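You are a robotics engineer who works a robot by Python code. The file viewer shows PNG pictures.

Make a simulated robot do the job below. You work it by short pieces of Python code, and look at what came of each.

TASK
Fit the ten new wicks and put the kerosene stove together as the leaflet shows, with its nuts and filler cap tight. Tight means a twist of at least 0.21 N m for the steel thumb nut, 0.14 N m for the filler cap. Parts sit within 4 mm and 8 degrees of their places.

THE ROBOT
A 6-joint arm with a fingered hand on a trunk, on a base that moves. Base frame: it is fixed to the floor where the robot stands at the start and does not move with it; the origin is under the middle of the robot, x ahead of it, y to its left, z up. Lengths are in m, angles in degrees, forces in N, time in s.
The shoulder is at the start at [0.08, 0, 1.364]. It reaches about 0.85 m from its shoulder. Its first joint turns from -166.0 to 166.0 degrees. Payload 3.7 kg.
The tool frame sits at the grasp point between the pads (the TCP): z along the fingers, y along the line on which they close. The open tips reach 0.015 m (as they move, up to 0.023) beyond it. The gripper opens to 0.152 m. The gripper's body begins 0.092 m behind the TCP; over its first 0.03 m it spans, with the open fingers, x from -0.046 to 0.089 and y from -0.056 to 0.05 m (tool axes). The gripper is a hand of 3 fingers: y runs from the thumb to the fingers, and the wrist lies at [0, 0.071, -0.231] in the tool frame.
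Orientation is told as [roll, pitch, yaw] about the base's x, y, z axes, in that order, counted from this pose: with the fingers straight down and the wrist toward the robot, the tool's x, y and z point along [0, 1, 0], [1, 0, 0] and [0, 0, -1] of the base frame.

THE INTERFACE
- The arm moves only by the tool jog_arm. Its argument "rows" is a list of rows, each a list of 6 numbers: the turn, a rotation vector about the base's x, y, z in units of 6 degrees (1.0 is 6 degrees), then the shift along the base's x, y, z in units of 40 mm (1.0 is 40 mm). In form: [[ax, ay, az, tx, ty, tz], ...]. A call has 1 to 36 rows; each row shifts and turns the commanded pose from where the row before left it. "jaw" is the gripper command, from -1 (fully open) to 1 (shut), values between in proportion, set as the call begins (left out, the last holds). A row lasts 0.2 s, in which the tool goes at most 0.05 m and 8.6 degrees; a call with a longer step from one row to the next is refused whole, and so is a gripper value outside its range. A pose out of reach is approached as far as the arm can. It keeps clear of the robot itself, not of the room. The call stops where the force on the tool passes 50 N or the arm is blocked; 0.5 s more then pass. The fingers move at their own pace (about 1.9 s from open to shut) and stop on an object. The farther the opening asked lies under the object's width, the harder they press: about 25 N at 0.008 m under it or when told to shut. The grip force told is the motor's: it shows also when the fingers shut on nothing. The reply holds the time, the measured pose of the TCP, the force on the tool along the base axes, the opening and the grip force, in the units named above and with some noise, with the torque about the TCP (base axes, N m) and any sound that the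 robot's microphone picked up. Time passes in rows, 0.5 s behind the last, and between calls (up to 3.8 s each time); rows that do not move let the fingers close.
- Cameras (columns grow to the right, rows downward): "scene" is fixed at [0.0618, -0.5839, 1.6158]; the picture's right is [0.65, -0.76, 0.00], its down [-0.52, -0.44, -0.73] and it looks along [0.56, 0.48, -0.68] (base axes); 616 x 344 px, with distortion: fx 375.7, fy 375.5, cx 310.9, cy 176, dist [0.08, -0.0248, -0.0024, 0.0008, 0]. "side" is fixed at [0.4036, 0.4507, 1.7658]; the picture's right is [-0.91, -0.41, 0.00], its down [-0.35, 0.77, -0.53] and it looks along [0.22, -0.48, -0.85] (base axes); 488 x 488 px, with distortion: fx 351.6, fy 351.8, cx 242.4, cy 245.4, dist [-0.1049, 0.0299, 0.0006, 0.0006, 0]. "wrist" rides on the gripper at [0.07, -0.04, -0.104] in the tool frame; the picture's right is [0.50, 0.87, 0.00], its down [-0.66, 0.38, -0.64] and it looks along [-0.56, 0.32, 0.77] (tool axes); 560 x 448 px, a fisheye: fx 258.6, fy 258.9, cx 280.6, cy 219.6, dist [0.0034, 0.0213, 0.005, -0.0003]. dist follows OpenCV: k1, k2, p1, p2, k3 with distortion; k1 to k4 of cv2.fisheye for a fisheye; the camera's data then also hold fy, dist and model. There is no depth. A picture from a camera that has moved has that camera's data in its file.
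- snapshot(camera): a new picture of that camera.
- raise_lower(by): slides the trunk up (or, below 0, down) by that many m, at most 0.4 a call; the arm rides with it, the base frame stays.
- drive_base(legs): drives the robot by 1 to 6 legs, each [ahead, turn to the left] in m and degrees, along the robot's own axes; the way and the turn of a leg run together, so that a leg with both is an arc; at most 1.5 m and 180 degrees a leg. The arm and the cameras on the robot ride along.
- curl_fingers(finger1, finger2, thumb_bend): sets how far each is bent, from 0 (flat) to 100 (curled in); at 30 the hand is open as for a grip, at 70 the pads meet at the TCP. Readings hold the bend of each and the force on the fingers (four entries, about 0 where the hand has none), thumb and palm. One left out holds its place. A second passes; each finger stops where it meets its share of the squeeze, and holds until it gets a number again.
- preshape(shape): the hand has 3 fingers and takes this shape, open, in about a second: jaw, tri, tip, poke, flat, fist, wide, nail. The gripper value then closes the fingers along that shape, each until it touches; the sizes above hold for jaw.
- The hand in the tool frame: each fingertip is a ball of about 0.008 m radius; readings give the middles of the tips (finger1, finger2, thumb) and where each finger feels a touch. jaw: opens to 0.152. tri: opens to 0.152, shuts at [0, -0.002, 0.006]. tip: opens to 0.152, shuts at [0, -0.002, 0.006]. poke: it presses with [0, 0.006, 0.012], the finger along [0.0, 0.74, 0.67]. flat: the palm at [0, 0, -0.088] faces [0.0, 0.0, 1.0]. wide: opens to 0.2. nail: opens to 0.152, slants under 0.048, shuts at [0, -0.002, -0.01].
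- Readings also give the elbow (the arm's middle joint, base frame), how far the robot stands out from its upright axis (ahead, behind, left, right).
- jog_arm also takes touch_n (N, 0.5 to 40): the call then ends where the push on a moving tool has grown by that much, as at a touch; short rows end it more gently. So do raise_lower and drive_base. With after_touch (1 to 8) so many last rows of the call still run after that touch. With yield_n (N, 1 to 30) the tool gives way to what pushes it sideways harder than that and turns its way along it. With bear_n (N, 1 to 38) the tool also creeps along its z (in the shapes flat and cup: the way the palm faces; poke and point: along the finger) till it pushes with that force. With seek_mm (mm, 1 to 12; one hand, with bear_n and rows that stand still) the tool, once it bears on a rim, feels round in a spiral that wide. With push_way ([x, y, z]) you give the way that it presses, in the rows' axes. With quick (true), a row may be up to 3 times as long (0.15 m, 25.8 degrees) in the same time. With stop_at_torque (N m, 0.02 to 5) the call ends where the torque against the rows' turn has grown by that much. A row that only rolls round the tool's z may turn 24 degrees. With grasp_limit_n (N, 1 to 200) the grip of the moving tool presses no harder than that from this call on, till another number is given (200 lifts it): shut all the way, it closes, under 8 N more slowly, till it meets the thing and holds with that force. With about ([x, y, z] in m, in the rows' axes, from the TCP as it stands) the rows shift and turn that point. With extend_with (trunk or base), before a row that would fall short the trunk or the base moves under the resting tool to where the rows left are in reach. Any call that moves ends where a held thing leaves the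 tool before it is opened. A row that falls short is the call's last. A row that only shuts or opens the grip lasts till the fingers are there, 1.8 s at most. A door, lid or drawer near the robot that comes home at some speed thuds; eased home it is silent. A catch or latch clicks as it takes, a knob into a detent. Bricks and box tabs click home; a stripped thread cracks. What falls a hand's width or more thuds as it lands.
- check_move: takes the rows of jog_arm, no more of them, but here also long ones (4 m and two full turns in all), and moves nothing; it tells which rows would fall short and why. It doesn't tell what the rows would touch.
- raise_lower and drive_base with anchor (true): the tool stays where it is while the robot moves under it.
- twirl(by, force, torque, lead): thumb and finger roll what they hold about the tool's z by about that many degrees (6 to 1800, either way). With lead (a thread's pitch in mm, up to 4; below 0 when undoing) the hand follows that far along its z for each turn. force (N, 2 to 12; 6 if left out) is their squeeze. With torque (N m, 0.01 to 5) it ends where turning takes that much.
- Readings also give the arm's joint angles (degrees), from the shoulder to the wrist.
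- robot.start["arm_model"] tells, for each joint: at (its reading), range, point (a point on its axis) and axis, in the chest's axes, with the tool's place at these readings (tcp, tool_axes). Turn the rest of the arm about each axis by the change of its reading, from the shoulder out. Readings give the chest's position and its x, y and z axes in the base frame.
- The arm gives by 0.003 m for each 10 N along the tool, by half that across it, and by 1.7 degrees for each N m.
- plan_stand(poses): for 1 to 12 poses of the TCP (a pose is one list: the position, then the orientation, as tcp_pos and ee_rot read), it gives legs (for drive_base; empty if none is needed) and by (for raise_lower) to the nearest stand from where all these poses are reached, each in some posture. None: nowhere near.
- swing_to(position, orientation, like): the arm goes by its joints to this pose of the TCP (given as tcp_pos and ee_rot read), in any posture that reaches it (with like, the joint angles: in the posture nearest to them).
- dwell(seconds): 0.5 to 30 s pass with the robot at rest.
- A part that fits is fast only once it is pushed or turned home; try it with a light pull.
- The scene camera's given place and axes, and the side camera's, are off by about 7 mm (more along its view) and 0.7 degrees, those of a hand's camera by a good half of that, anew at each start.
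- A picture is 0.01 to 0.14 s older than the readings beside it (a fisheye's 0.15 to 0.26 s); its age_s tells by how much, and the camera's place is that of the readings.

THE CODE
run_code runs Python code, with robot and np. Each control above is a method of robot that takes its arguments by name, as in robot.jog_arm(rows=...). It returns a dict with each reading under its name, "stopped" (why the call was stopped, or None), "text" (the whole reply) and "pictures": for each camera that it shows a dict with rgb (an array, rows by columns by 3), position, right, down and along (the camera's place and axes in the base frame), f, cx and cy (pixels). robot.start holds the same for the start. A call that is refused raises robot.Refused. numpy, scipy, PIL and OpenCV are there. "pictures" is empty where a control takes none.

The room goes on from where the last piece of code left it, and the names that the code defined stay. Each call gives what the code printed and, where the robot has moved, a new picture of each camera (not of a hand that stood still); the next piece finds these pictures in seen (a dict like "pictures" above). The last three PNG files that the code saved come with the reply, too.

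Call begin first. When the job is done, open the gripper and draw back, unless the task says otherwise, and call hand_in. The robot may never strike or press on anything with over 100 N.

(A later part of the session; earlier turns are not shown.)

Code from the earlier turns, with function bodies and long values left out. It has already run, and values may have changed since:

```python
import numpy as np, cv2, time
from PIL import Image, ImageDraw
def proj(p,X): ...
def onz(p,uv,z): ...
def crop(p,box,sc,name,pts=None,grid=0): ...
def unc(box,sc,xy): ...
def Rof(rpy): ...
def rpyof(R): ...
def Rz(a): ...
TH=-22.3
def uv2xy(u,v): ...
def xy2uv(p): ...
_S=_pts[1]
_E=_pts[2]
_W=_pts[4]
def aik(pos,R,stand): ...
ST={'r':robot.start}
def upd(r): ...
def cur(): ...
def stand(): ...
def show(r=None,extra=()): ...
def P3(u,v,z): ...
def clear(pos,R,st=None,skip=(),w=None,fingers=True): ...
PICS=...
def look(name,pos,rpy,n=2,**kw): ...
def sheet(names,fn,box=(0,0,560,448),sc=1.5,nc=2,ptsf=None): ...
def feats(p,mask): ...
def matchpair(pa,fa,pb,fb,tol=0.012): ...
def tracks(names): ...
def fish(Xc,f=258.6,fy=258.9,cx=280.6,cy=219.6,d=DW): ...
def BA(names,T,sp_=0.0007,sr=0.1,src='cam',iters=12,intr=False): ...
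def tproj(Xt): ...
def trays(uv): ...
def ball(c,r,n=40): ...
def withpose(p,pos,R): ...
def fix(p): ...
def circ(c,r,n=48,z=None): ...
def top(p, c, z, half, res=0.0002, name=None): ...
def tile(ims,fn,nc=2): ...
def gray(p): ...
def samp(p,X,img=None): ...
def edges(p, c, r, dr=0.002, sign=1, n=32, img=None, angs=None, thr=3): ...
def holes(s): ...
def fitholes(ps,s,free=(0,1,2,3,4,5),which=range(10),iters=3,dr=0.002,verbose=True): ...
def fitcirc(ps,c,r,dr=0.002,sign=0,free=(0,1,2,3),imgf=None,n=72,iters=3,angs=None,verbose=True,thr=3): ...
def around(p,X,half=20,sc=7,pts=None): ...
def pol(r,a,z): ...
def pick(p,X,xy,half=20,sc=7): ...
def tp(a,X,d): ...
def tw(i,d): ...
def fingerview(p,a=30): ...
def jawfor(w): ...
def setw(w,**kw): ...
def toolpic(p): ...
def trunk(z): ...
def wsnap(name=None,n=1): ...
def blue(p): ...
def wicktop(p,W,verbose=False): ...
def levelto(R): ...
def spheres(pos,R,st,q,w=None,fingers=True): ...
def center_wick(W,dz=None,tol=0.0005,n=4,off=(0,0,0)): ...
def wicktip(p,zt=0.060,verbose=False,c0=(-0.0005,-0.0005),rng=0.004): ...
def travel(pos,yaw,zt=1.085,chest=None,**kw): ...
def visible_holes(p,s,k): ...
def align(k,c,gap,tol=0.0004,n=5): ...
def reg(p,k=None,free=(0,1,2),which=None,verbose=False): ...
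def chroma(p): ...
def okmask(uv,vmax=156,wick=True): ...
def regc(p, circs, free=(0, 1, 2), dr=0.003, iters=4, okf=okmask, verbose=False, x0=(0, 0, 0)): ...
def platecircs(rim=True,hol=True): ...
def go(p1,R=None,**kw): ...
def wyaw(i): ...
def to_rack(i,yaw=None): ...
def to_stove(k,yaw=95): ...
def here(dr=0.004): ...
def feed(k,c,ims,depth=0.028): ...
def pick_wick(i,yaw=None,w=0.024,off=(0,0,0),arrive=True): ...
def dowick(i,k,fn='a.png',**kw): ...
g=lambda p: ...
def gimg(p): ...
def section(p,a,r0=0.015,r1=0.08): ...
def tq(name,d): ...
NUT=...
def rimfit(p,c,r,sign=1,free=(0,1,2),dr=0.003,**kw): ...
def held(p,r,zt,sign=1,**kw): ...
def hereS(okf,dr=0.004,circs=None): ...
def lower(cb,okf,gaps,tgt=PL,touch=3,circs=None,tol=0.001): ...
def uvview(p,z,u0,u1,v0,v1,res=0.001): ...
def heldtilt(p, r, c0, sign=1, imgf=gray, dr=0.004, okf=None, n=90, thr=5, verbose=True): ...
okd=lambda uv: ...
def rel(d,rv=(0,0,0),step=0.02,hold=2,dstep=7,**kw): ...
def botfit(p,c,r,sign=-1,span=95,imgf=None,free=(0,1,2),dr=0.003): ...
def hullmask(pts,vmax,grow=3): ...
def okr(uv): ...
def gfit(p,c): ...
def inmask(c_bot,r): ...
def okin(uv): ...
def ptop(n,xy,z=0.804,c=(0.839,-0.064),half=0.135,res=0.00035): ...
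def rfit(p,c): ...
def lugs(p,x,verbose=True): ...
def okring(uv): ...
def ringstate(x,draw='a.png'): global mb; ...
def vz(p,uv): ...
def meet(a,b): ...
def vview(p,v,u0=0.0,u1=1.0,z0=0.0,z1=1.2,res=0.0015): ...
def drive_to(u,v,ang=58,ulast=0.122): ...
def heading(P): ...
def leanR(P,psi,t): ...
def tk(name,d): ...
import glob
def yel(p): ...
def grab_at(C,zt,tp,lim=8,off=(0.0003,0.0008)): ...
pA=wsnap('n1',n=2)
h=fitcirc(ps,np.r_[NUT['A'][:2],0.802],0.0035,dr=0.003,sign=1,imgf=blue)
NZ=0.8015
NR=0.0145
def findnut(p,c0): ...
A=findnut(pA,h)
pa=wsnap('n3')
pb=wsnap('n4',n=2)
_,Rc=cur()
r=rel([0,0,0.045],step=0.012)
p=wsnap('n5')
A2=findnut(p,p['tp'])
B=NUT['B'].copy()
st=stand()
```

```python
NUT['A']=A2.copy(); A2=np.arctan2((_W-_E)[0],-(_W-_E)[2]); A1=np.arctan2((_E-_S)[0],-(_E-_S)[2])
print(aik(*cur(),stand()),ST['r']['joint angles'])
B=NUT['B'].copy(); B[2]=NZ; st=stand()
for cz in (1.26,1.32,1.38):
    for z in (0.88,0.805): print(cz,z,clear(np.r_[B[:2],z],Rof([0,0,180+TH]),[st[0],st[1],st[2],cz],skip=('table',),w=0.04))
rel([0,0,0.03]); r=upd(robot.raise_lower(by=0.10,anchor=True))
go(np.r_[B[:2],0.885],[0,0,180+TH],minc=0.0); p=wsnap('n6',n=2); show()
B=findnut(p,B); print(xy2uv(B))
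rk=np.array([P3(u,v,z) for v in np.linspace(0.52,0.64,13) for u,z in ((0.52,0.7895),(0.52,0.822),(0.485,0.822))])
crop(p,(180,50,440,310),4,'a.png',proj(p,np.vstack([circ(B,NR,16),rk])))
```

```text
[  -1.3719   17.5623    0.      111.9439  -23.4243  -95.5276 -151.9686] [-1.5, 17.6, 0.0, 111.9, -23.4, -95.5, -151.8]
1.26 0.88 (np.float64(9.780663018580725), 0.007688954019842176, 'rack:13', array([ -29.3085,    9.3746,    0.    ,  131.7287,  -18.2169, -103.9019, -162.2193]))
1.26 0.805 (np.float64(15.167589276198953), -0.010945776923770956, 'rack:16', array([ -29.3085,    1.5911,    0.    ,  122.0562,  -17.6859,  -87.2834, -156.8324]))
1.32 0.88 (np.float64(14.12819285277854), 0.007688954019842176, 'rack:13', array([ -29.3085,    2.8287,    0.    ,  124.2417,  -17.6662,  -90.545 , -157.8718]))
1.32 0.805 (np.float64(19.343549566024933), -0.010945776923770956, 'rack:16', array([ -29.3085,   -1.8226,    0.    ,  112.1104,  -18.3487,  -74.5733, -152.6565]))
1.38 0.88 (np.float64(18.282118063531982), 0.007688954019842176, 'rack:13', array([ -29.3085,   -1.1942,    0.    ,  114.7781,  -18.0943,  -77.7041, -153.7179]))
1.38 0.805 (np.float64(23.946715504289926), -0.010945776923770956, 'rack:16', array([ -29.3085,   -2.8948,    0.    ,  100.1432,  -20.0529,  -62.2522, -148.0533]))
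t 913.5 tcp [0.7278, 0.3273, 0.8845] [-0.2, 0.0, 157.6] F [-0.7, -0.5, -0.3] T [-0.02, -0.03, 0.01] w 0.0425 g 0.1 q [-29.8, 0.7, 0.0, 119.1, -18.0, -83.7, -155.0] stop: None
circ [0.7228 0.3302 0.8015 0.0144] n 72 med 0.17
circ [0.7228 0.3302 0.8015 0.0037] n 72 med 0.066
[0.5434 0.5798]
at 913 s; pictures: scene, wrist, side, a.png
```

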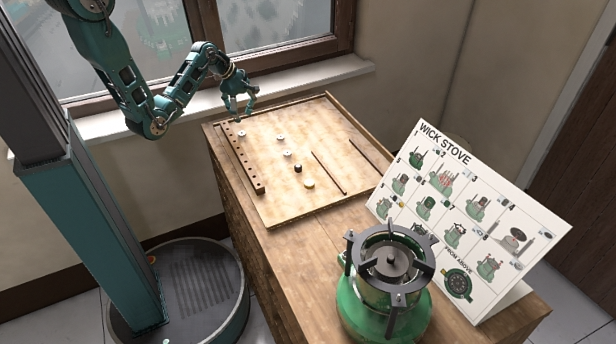

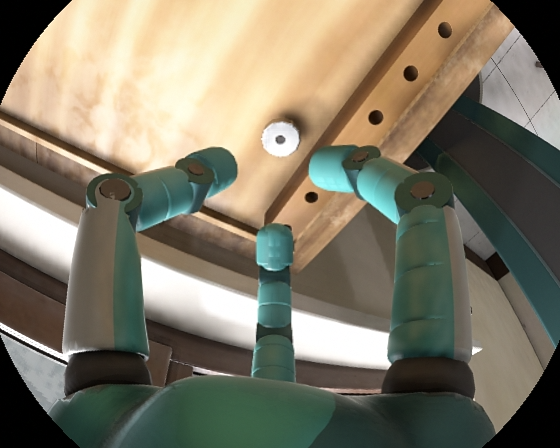

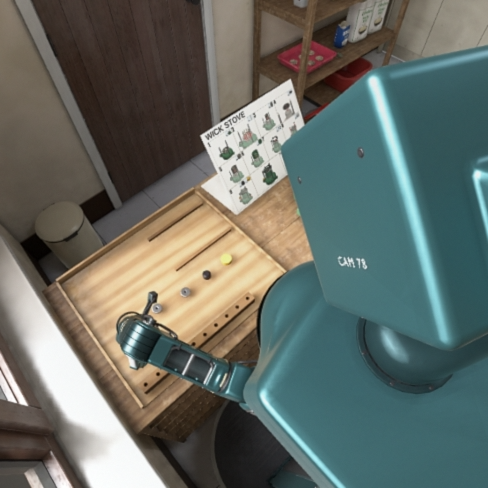

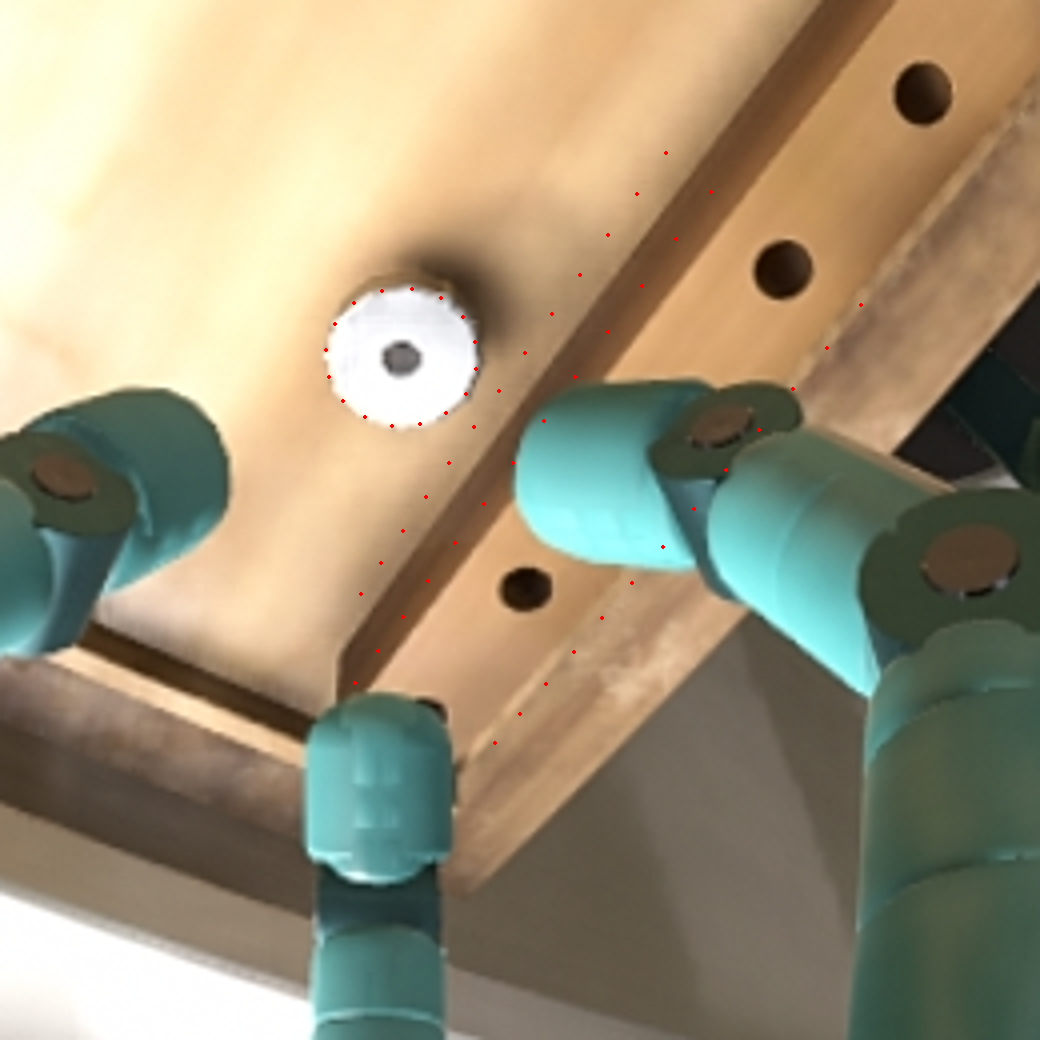

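```python
bx=(180,50,440,310)
bot=onz(p,unc(bx,4,[[820,0],[545,370],[340,655]]),0.7895); print([xy2uv(x) for x in bot])
for z in (0.81,0.815,0.82,0.825):
    t=onz(p,unc(bx,4,[[893,0],[603,378],[358,692]]),z); print(z,[xy2uv(x) for x in t])
go(np.r_[B[:2]+uv2xy(0.005,0),0.845],[0,0,178+TH],minc=-0.05,skip=('table',),step=0.012); setw(0.039)
p=wsnap('n7',n=2); show(extra=('fingertips',)); B=findnut(p,B); print(xy2uv(B),xy2uv(p['tp']))
crop(p,(180,50,440,310),4,'a.png',proj(p,circ(B,NR,16)))
```

```text
[array([0.5133, 0.4777]), array([0.5144, 0.5711]), array([0.5156, 0.6588])]
0.81 [array([0.5098, 0.4729]), array([0.5111, 0.5607]), array([0.5138, 0.6512])]
0.815 [array([0.5118, 0.474 ]), array([0.5131, 0.5594]), array([0.5157, 0.6473])]
0.82 [array([0.5138, 0.4752]), array([0.515, 0.558]), array([0.5176, 0.6435])]
0.825 [array([0.5158, 0.4763]), array([0.517 , 0.5567]), array([0.5195, 0.6396])]
t 915.6 tcp [0.7267, 0.3249, 0.8468] [-0.2, 0.0, 156.1] F [-0.4, -0.5, -0.1] T [-0.03, 0.03, 0.05] w 0.0393 g 0.0 q [-29.7, -1.4, 0.0, 112.4, -19.4, -75.8, -150.9] stop: None ('fingertips', [[0.0242, 0.0136, 0.0067], [-0.0225, 0.013, 0.0061], [-0.0005, -0.0266, 0.0059]])
circ [0.7235 0.3315 0.8015 0.0145] n 72 med 0.157
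circ [0.7235 0.3315 0.8015 0.0038] n 72 med 0.104
[0.5436 0.5812] [0.549  0.5777]
at 916 s; pictures: scene, wrist, side, a.png
```

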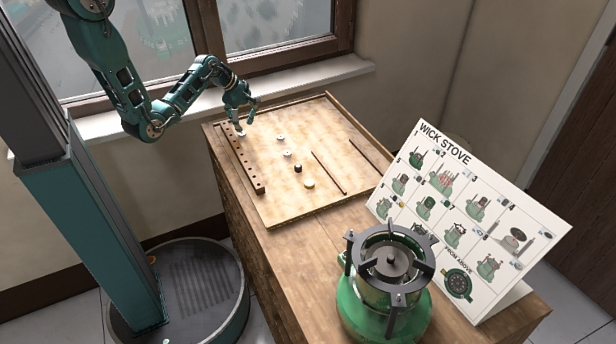

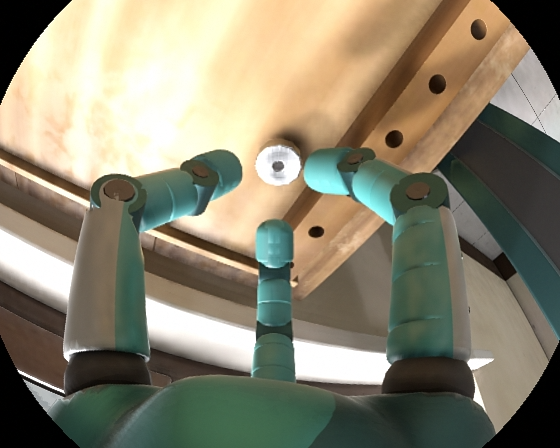

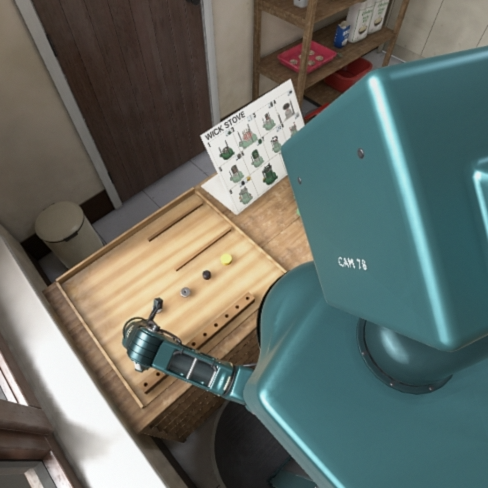

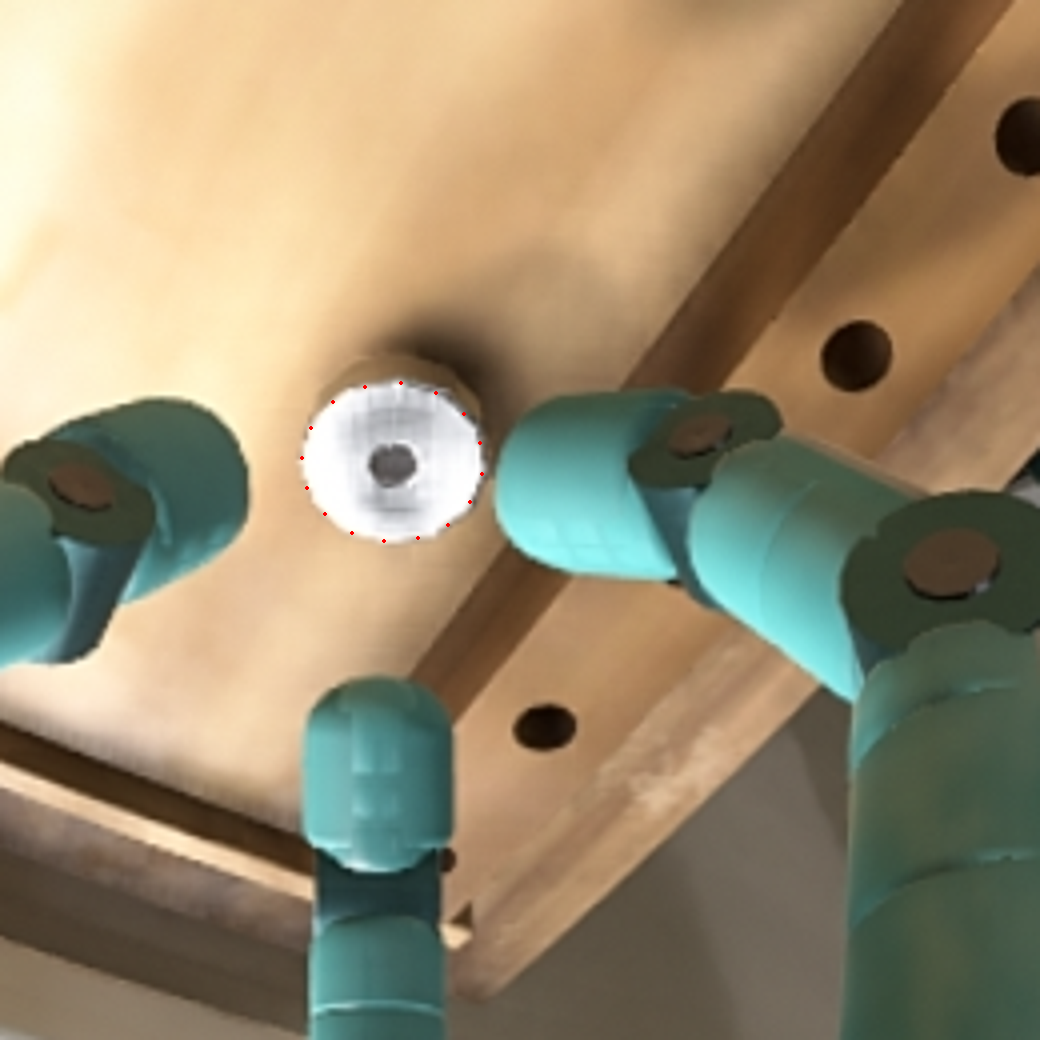

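```python
r=rel(P3(-0.001,0.003,-0.02),step=0.007,hold=3); p=wsnap(); B=findnut(p,B); d=B-p['tp']; print(xy2uv(d),d[2])
e=xy2uv(d)+[0.004,0]
r=rel(P3(e[0],e[1],0),hold=2) if np.hypot(*e)>0.0012 else None
r=rel([0,0,-0.026],step=0.004,touch_n=2.5,hold=0); show(extra=('finger forces',)); p=wsnap('n8')
crop(p,(200,110,400,310),5,'a.png')
```

```text
circ [0.7246 0.3316 0.8015 0.0147] n 72 med 0.171
circ [0.7246 0.3314 0.8015 0.0037] n 72 med 0.112
[-0.0035  0.0004] -0.025044874531105488
t 918.5 tcp [0.7258, 0.3292, 0.8139] [-0.2, 0.0, 156.1] F [0.9, 0.3, -0.4] T [0.03, -0.03, 0.07] w 0.0395 g 0.1 q [-30.7, -2.5, 0.0, 106.4, -20.7, -69.5, -147.5] stop: stopped in row 6: the force on the tool changed by as much as was asked; the commanded pose now lies on the row's line, as far along as the tool got ('finger forces', [1.0, 0.0, 0.0, 0.0, 0.1, 0.0])
at 919 s; pictures: scene, wrist, side, a.png
```

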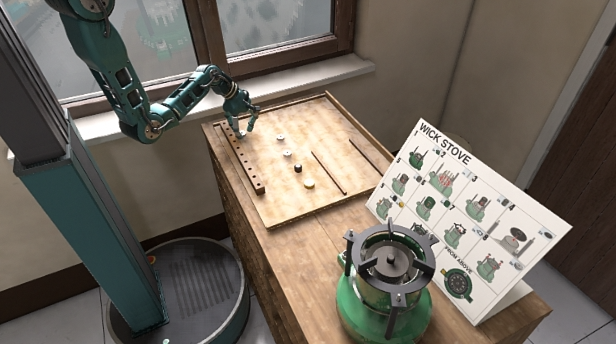

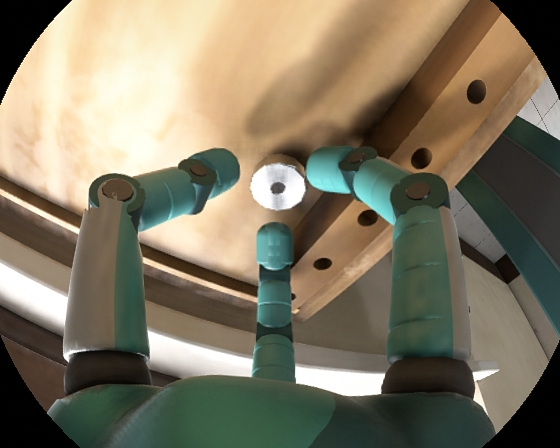

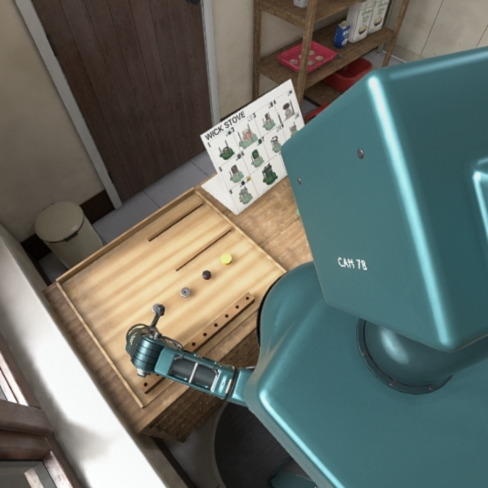

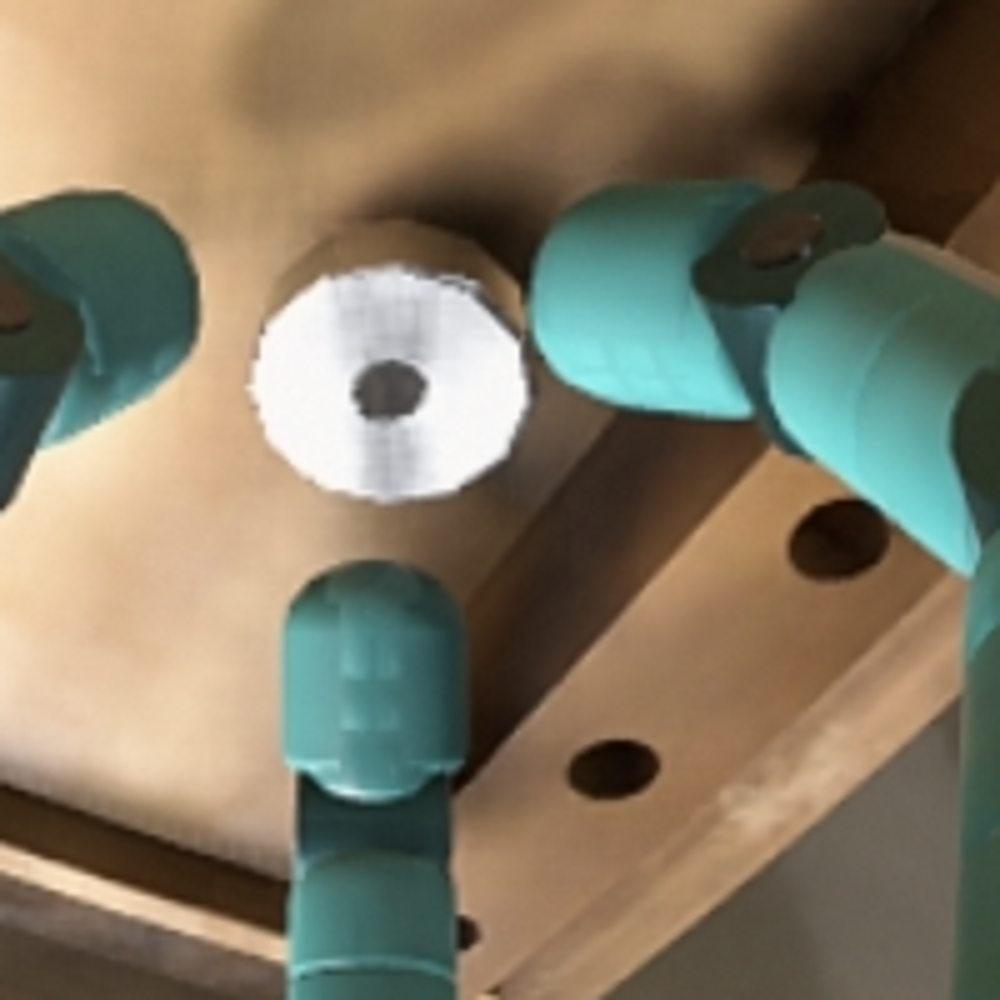

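```python
rel([0.003,-0.001,0.05],step=0.012)
R=Rof([0,0,120+TH]); Pf=np.r_[B[:2]+uv2xy(-0.0206,0),0.865]
print(clear(Pf,R,skip=('table',)),clear(np.r_[Pf[:2],0.805],R,skip=('table','rack')))
go(Pf,R,minc=-0.05,skip=('table',),step=0.012)
r=upd(robot.curl_fingers(finger1=30,finger2=57,thumb_bend=57)); r=upd(robot.dwell(seconds=3.5)); show(extra=('fingertips','bend'))
p=wsnap('n9',n=2); B=findnut(p,B); print(xy2uv(B))
tips=np.array(ST['r']['fingertips'])@p['tR'].T+p['tp']; print([xy2uv(t) for t in tips],tips[:,2])
pts=np.vstack([circ([t[0],t[1],0.799],0.008,16) for t in tips])
crop(p,(170,40,470,290),3.5,'a.png',proj(p,pts))
```

```text
(np.float64(1.9563469980825943), -0.015000000000000005, 'rack:13', array([ -38.9419,    6.4741,    0.    ,  107.542 ,  -43.8016, -113.0437, -100.4349])) (np.float64(11.42857781970308), 0.0821495683761829, 'sill:9', array([ -38.9419,    4.7355,    0.    ,   96.4878,  -40.937 , -103.5714,  -91.3636]))
t 927.3 tcp [0.7068, 0.3391, 0.8645] [0.1, -0.1, 97.5] F [0.5, 0.0, -0.1] T [0.01, 0.0, -0.02] w 0.0858 g 0.1 q [-38.7, 6.7, 0.0, 106.8, -43.5, -112.7, -100.0] stop: None ('fingertips', [[0.0677, 0.0397, 0.0074], [-0.0306, 0.0168, 0.0059], [-0.0003, -0.0347, 0.0062]]) ('bend', [33.0, 56.0, 56.0])
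circ [0.7263 0.3302 0.8015 0.0152] n 66 med 0.24
circ [0.7256 0.3301 0.8015 0.0031] n 72 med 0.151
[0.5464 0.5809]
[array([0.4466, 0.5824]), array([0.5434, 0.6113]), array([0.5426, 0.5516])] [0.8564 0.8578 0.8574]
at 927 s; pictures: scene, wrist, side, a.png
```

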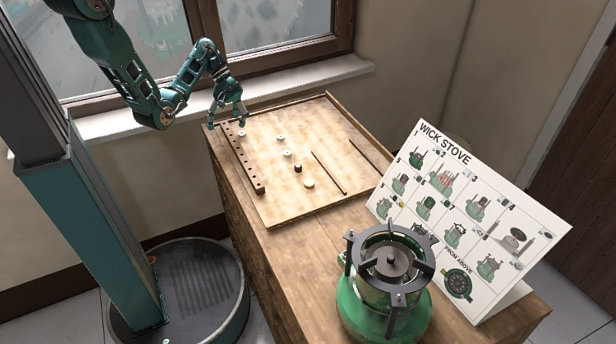

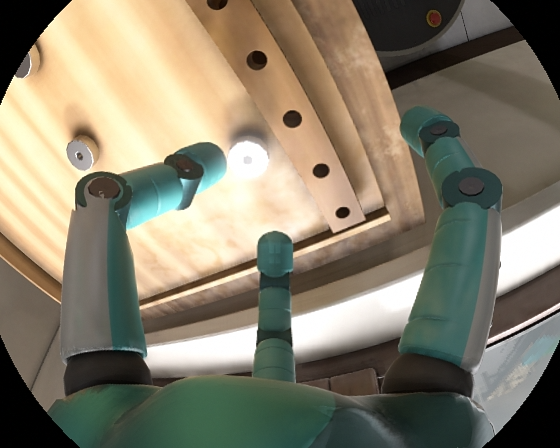

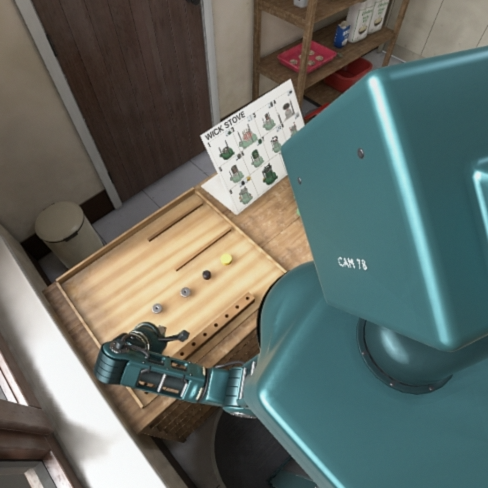

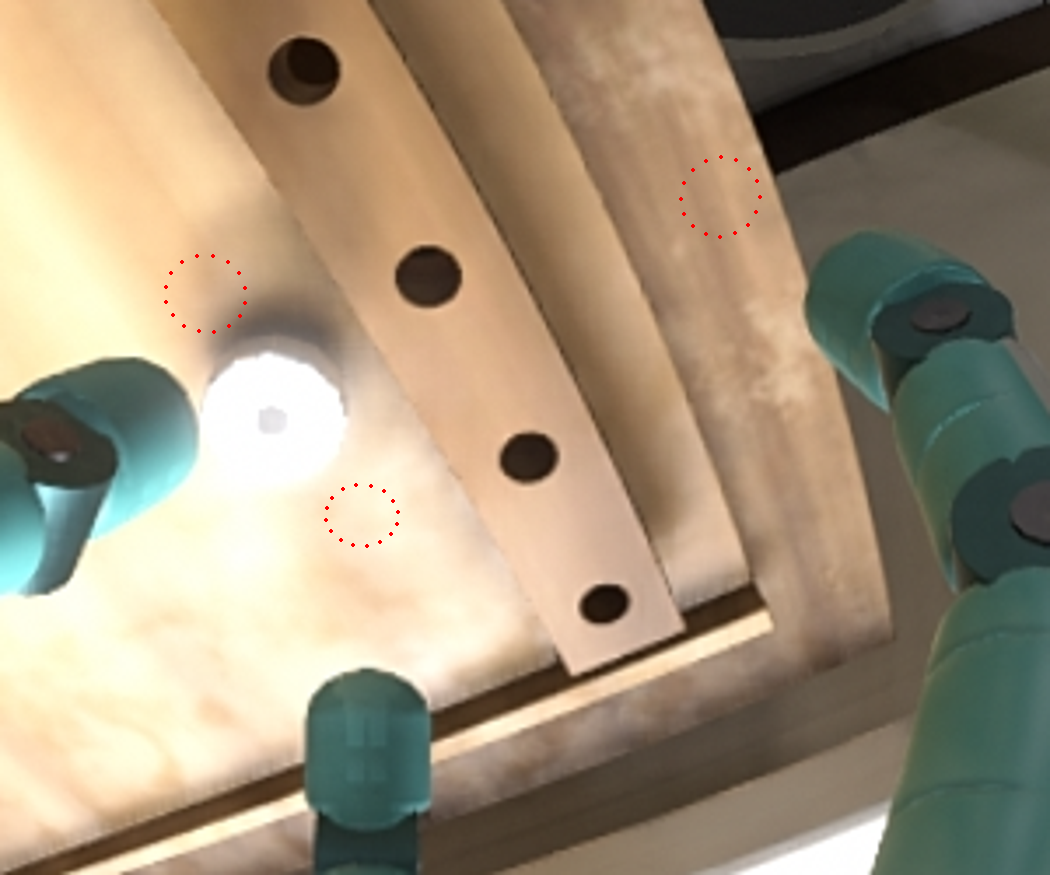

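```python
r=rel([0,0,-0.04],step=0.008,touch_n=2.5,hold=2); show()
if not r['stopped']: r=rel([0,0,-0.026],step=0.004,touch_n=2.5,hold=0); show(extra=('finger forces','fingertips'))
if r['stopped']: rel([0,0,0.002],hold=2); show()
p=wsnap('n10'); crop(p,(170,70,470,290),3.5,'a.png')
```

```text
t 929.4 tcp [0.7056, 0.3371, 0.8252] [0.1, -0.1, 97.5] F [-0.7, 0.2, 0.2] T [-0.01, 0.02, -0.01] w 0.0912 g 0.0 q [-38.5, 5.2, 0.0, 99.9, -41.5, -106.4, -94.2] stop: None
t 931.4 tcp [0.7031, 0.3385, 0.8031] [0.0, -0.2, 97.5] F [-0.5, -0.6, 0.6] T [-0.02, -0.03, 0.01] w 0.0914 g 1.0 q [-38.7, 4.7, 0.0, 95.8, -40.6, -103.1, -90.9] stop: stopped in row 7: the force on the tool changed by as much as was asked; the commanded pose now lies on the row's line, as far along as the tool got ('finger forces', [0.0, 0.6, 0.1, 0.0, 0.0, 0.0]) ('fingertips', [[0.0735, 0.0426, 0.0068], [-0.0306, 0.0168, 0.0059], [-0.0003, -0.0347, 0.0062]])
t 932.1 tcp [0.7059, 0.3392, 0.806] [0.0, -0.1, 97.5] F [0.2, -1.1, -0.4] T [-0.02, 0.05, 0.02] w 0.0914 g 0.1 q [-38.8, 4.9, 0.0, 96.0, -40.7, -103.4, -91.1] stop: None
at 932 s; pictures: scene, wrist, side, a.png
```

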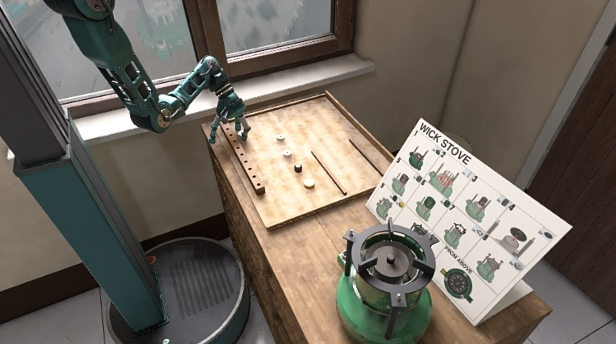

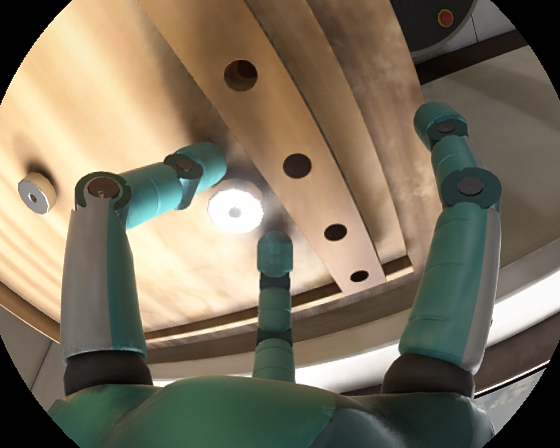

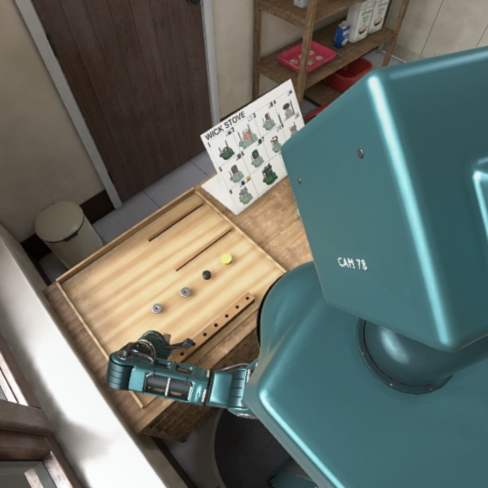

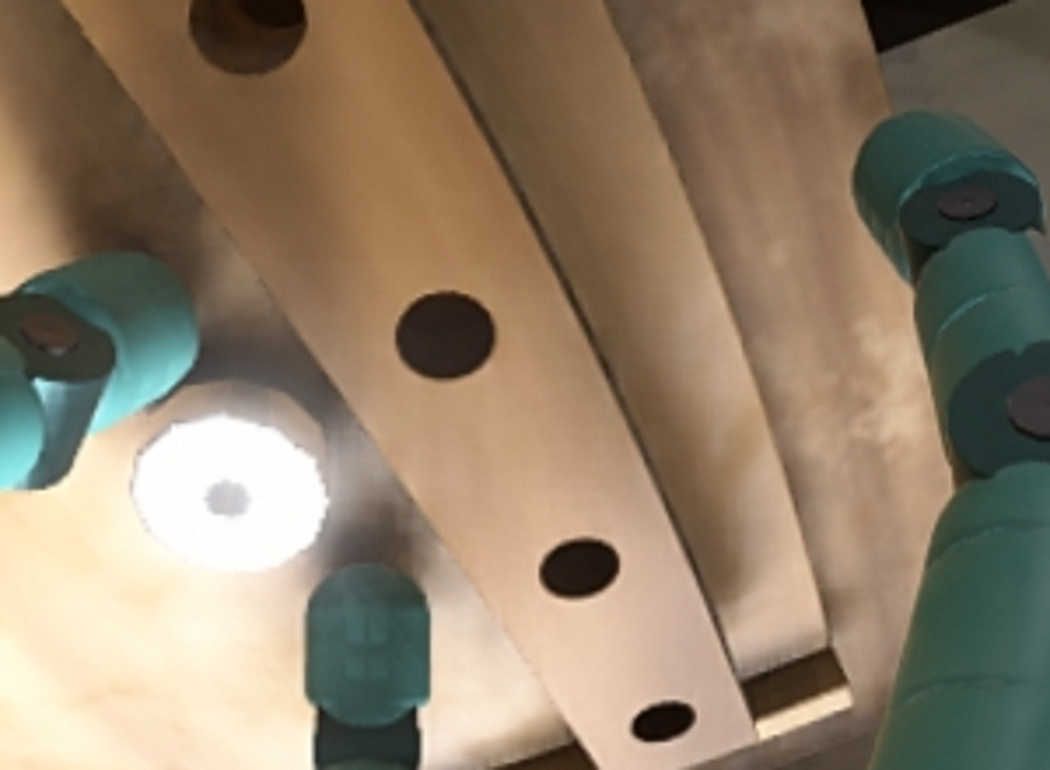

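```python
r=upd(robot.curl_fingers(finger2=62.7,thumb_bend=62.7)); r=upd(robot.dwell(seconds=1.0)); show(extra=('fingertips','bend','finger forces'))
pa=wsnap()
r=rel(P3(0.022,0,0),step=0.004,touch_n=4,hold=2); show(extra=('finger forces',)); pb=wsnap()
tile([crop(q,(170,130,330,290),3.5,None) for q in (pa,pb)],'a.png')
```

```text
t 934.4 tcp [0.7058, 0.3392, 0.8059] [0.1, -0.1, 97.5] F [-0.3, 0.3, -0.2] T [0.05, 0.02, 0.02] w 0.0837 g 0.4 q [-38.8, 4.9, 0.0, 96.0, -40.7, -103.5, -91.1] stop: None ('fingertips', [[0.0735, 0.0426, 0.0068], [-0.0206, 0.0111, 0.0058], [-0.0001, -0.0235, 0.0057]]) ('bend', [30.0, 62.0, 61.0]) ('finger forces', [0.0, 0.2, 0.0, 0.0, 0.1, 0.1])
t 936.5 tcp [0.7253, 0.3301, 0.8039] [0.1, -0.1, 97.5] F [-0.3, -0.7, 0.5] T [-0.03, -0.03, 0.01] w 0.0826 g 0.4 q [-36.5, 7.9, 0.0, 92.1, -40.6, -101.3, -92.3] stop: None ('finger forces', [0.0, 0.3, 0.0, 0.1, 0.3, 0.0])
at 936 s; pictures: scene, wrist, side, a.png
```

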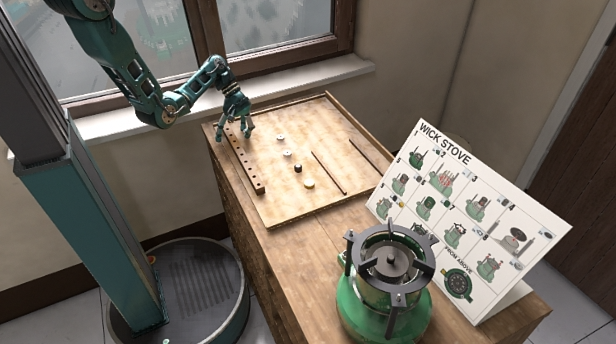

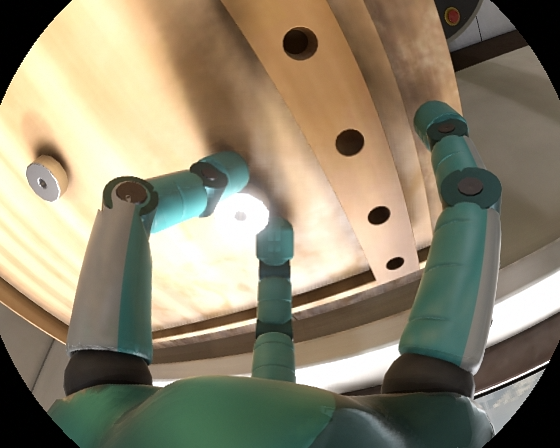

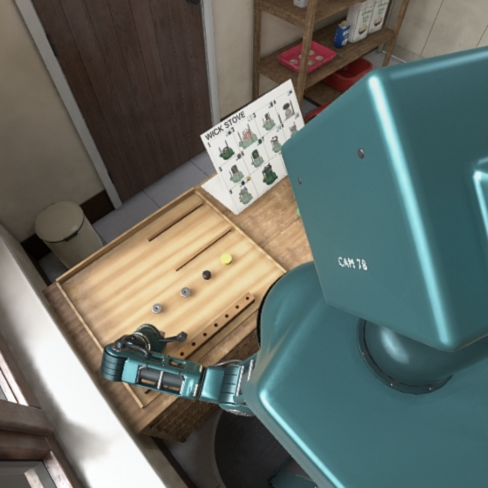

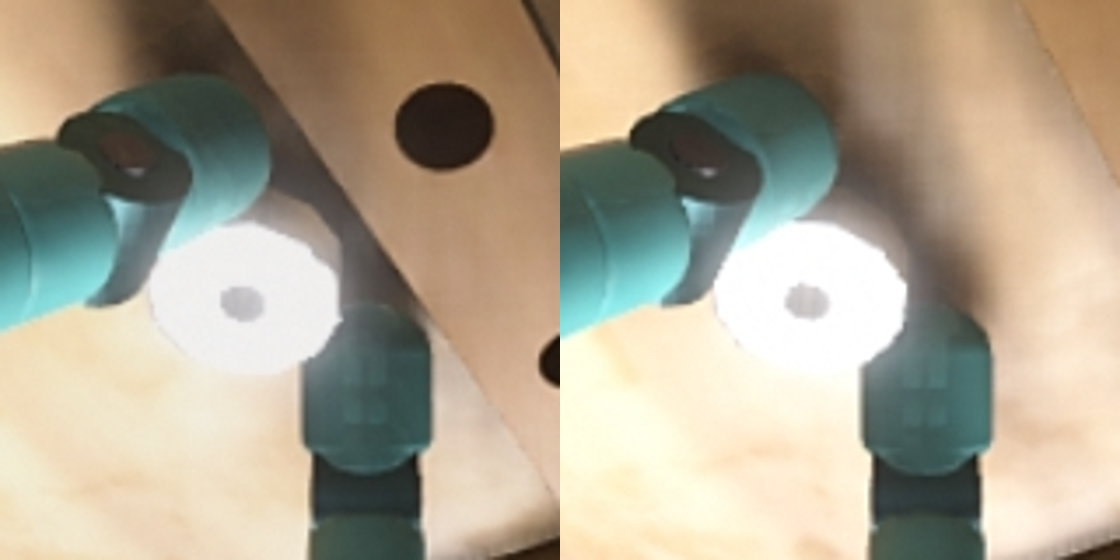

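```python
r=upd(robot.curl_fingers(finger2=56,thumb_bend=56)); r=upd(robot.dwell(seconds=0.5)); rel([0,0,0.06],step=0.012)
p=wsnap('n11'); NUT['B']=findnut(p,np.r_[B[:2]+uv2xy(0.022,0),NZ]); print(xy2uv(NUT['B']))
go(P3(0.68,0.47,0.95),[0,0,130],minc=-0.02,hold=0)
r=upd(robot.preshape(shape='tip')); setw(0.042)
trunk(1.45); go(P3(0.68,0.42,1.13),[0,0,130]); show(extra=('stands out','chest position'))
st=stand(); print(xy2uv(st),st)
```

```text
circ [0.7459 0.3263 0.8015 0.0148] n 72 med 0.211
circ [0.7459 0.3261 0.8015 0.0033] n 72 med 0.11
[0.5664 0.5849]
t 948.4 tcp [0.7896, 0.1284, 1.1307] [-0.3, -0.1, 130.3] F [0.6, -0.5, 0.0] T [-0.04, 0.0, 0.03] w 0.0422 g 0.1 q [-2.3, 30.2, 0.0, 112.4, -18.4, -105.5, -162.2] stop: None ('stands out', [0.601, 0.268, 0.304, 0.304]) ('chest position', [0.3069, 0.3543, 1.4526])
[0.1495 0.4443] [0.3069, 0.3543, np.float64(-23.434826303597223), 1.4526]
at 948 s; pictures: scene, wrist, side
```

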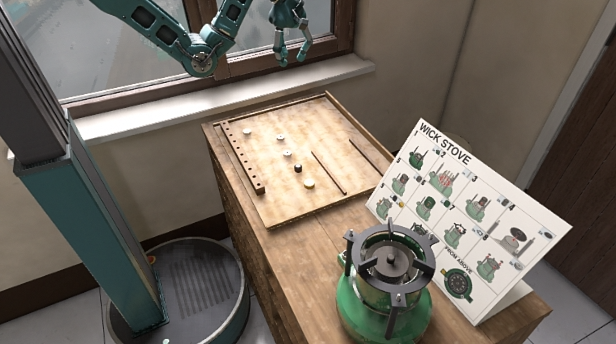

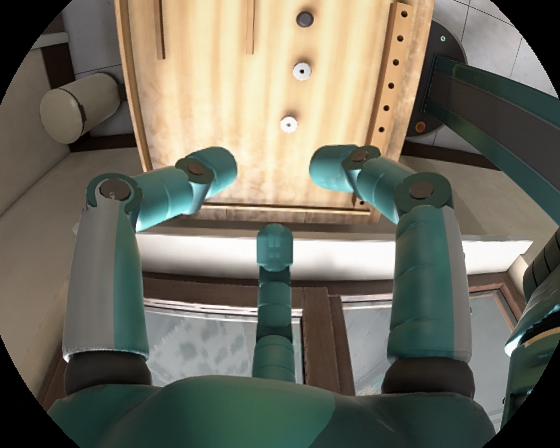

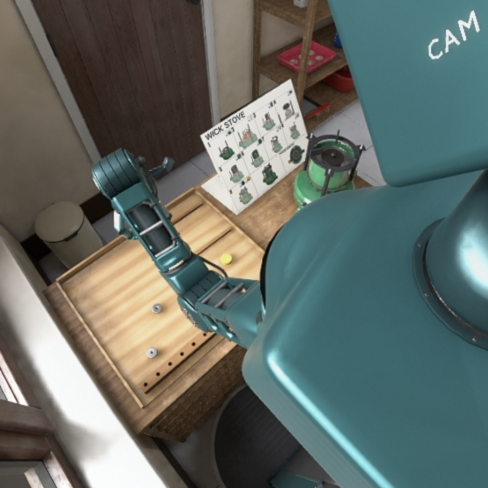

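```python
print(ST['r']['elbow'])
drive_to(0.122,0.08); show(extra=('chest position',))
```

```text
[0.5711, 0.2484, 1.1752]
[[-0.25511851739786473, 0], [0, -56.86517369640278], [0.429523868085361, 0], [0, 58.0]]
None [0.1317 0.0795] [0.152, 0.0236, np.float64(-20.743807219944493), 1.4514]
t 957.8 tcp [0.6446, -0.1779, 1.1298] [-0.4, -0.2, 132.9] F [-0.3, 1.3, -1.4] T [-0.02, 0.01, -0.01] w 0.0422 g 0.1 q [-2.2, 30.2, 0.0, 112.3, -18.2, -105.3, -162.2] stop: None ('chest position', [0.152, 0.0236, 1.4514])
at 958 s; pictures: scene, wrist, side
```

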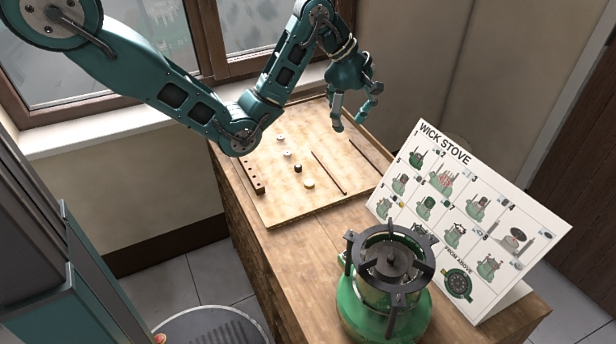

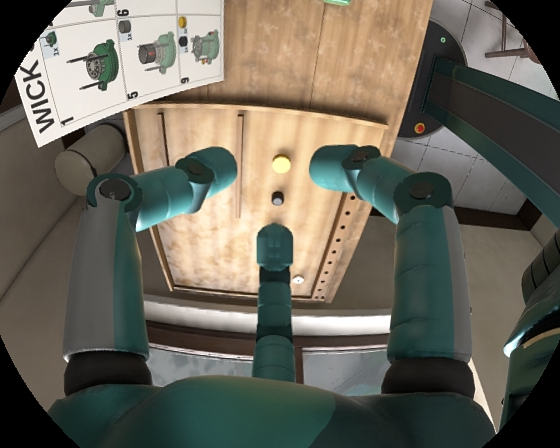

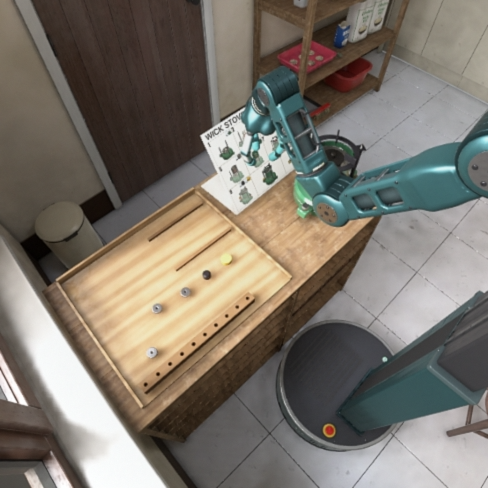

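```python
for k,q in PICS.items():
    if isinstance(q,dict) and 'tp' in q: print(k,q['tp'].round(2),round(rpyof(q['tR'])[2]),end=' | ')
    else: print(k,'*',end=' | ')
print(); print(sorted(glob.glob('*.png')))
```

```text
t0 * | leafL * | leafR * | s0 * | s1 * | s2 * | s3 * | s4 * | s5 * | s6 * | s7 * | m0 * | m1 * | m2 * | m3 * | m4 * | m5 * | m6 * | n0 [0.8  0.21 0.86] 135 | n1 [0.83 0.31 0.84] 148 | n2 [0.83 0.26 0.85] 148 | d0 [0.9  0.02 0.92] 135 | d1 [0.93 0.12 0.93] 145 | d2 [0.92 0.08 0.85] 145 | disc_on [ 0.49 -0.42  1.03] 85 | o0 [0.94 0.22 0.9 ] 150 | outer_on [ 0.49 -0.42  1.03] 87 | g0 [ 0.67 -0.04  0.95] 115 | g1 [ 0.68 -0.04  0.91] 115 | r0 [ 0.84 -0.03  0.95] 120 | r1 [ 0.8  -0.06  0.93] 100 | r2 [ 0.83 -0.06  0.9 ] 90 | ring_on [ 0.49 -0.42  1.07] 98 | k0 [1.02 0.17 0.89] 144 | k1 [1.04 0.12 0.86] 141 | k2 [1.06 0.24 0.86] 151 | c0 [1.06 0.24 0.86] 151 | c1 [1.06 0.24 0.83] 156 | c2 [1.06 0.25 0.81] 156 | c3 [1.06 0.25 0.81] 156 | c4 [1.06 0.25 0.81] 156 | c5 [1.02 0.24 0.81] 156 | c6 [ 0.69 -0.03  0.85] 104 | k3 [0.98 0.14 0.89] 143 | k4 [1.04 0.12 0.87] 145 | k5 [1.05 0.11 0.83] 145 | k6 [1.05 0.11 0.81] 145 | k7 [1.05 0.11 0.81] 145 | k8 [1.02 0.13 0.81] 145 | k9 [1.   0.15 0.84] 144 | k10 [0.72 0.05 0.85] 110 | n3 [0.83 0.31 0.81] 148 | n4 [0.83 0.31 0.82] 148 | n5 [0.75 0.13 0.85] 120 | n6 [0.73 0.33 0.88] 158 | n7 [0.73 0.33 0.85] 156 | n8 [0.73 0.33 0.81] 156 | n9 [0.71 0.34 0.86] 97 | n10 [0.71 0.34 0.81] 97 | n11 [0.73 0.33 0.87] 98 | 
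['a.png', 'b.png', 'c.png']
at 958 s; pictures: none, as the robot has not moved
```

```python
for k,fn in (('leafL','a.png'),('leafR','b.png')):
    Image.fromarray(PICS[k]['rgb']).resize((1400,1120),Image.LANCZOS).save(fn)
```

```text
at 958 s; pictures: a.png, b.png
```

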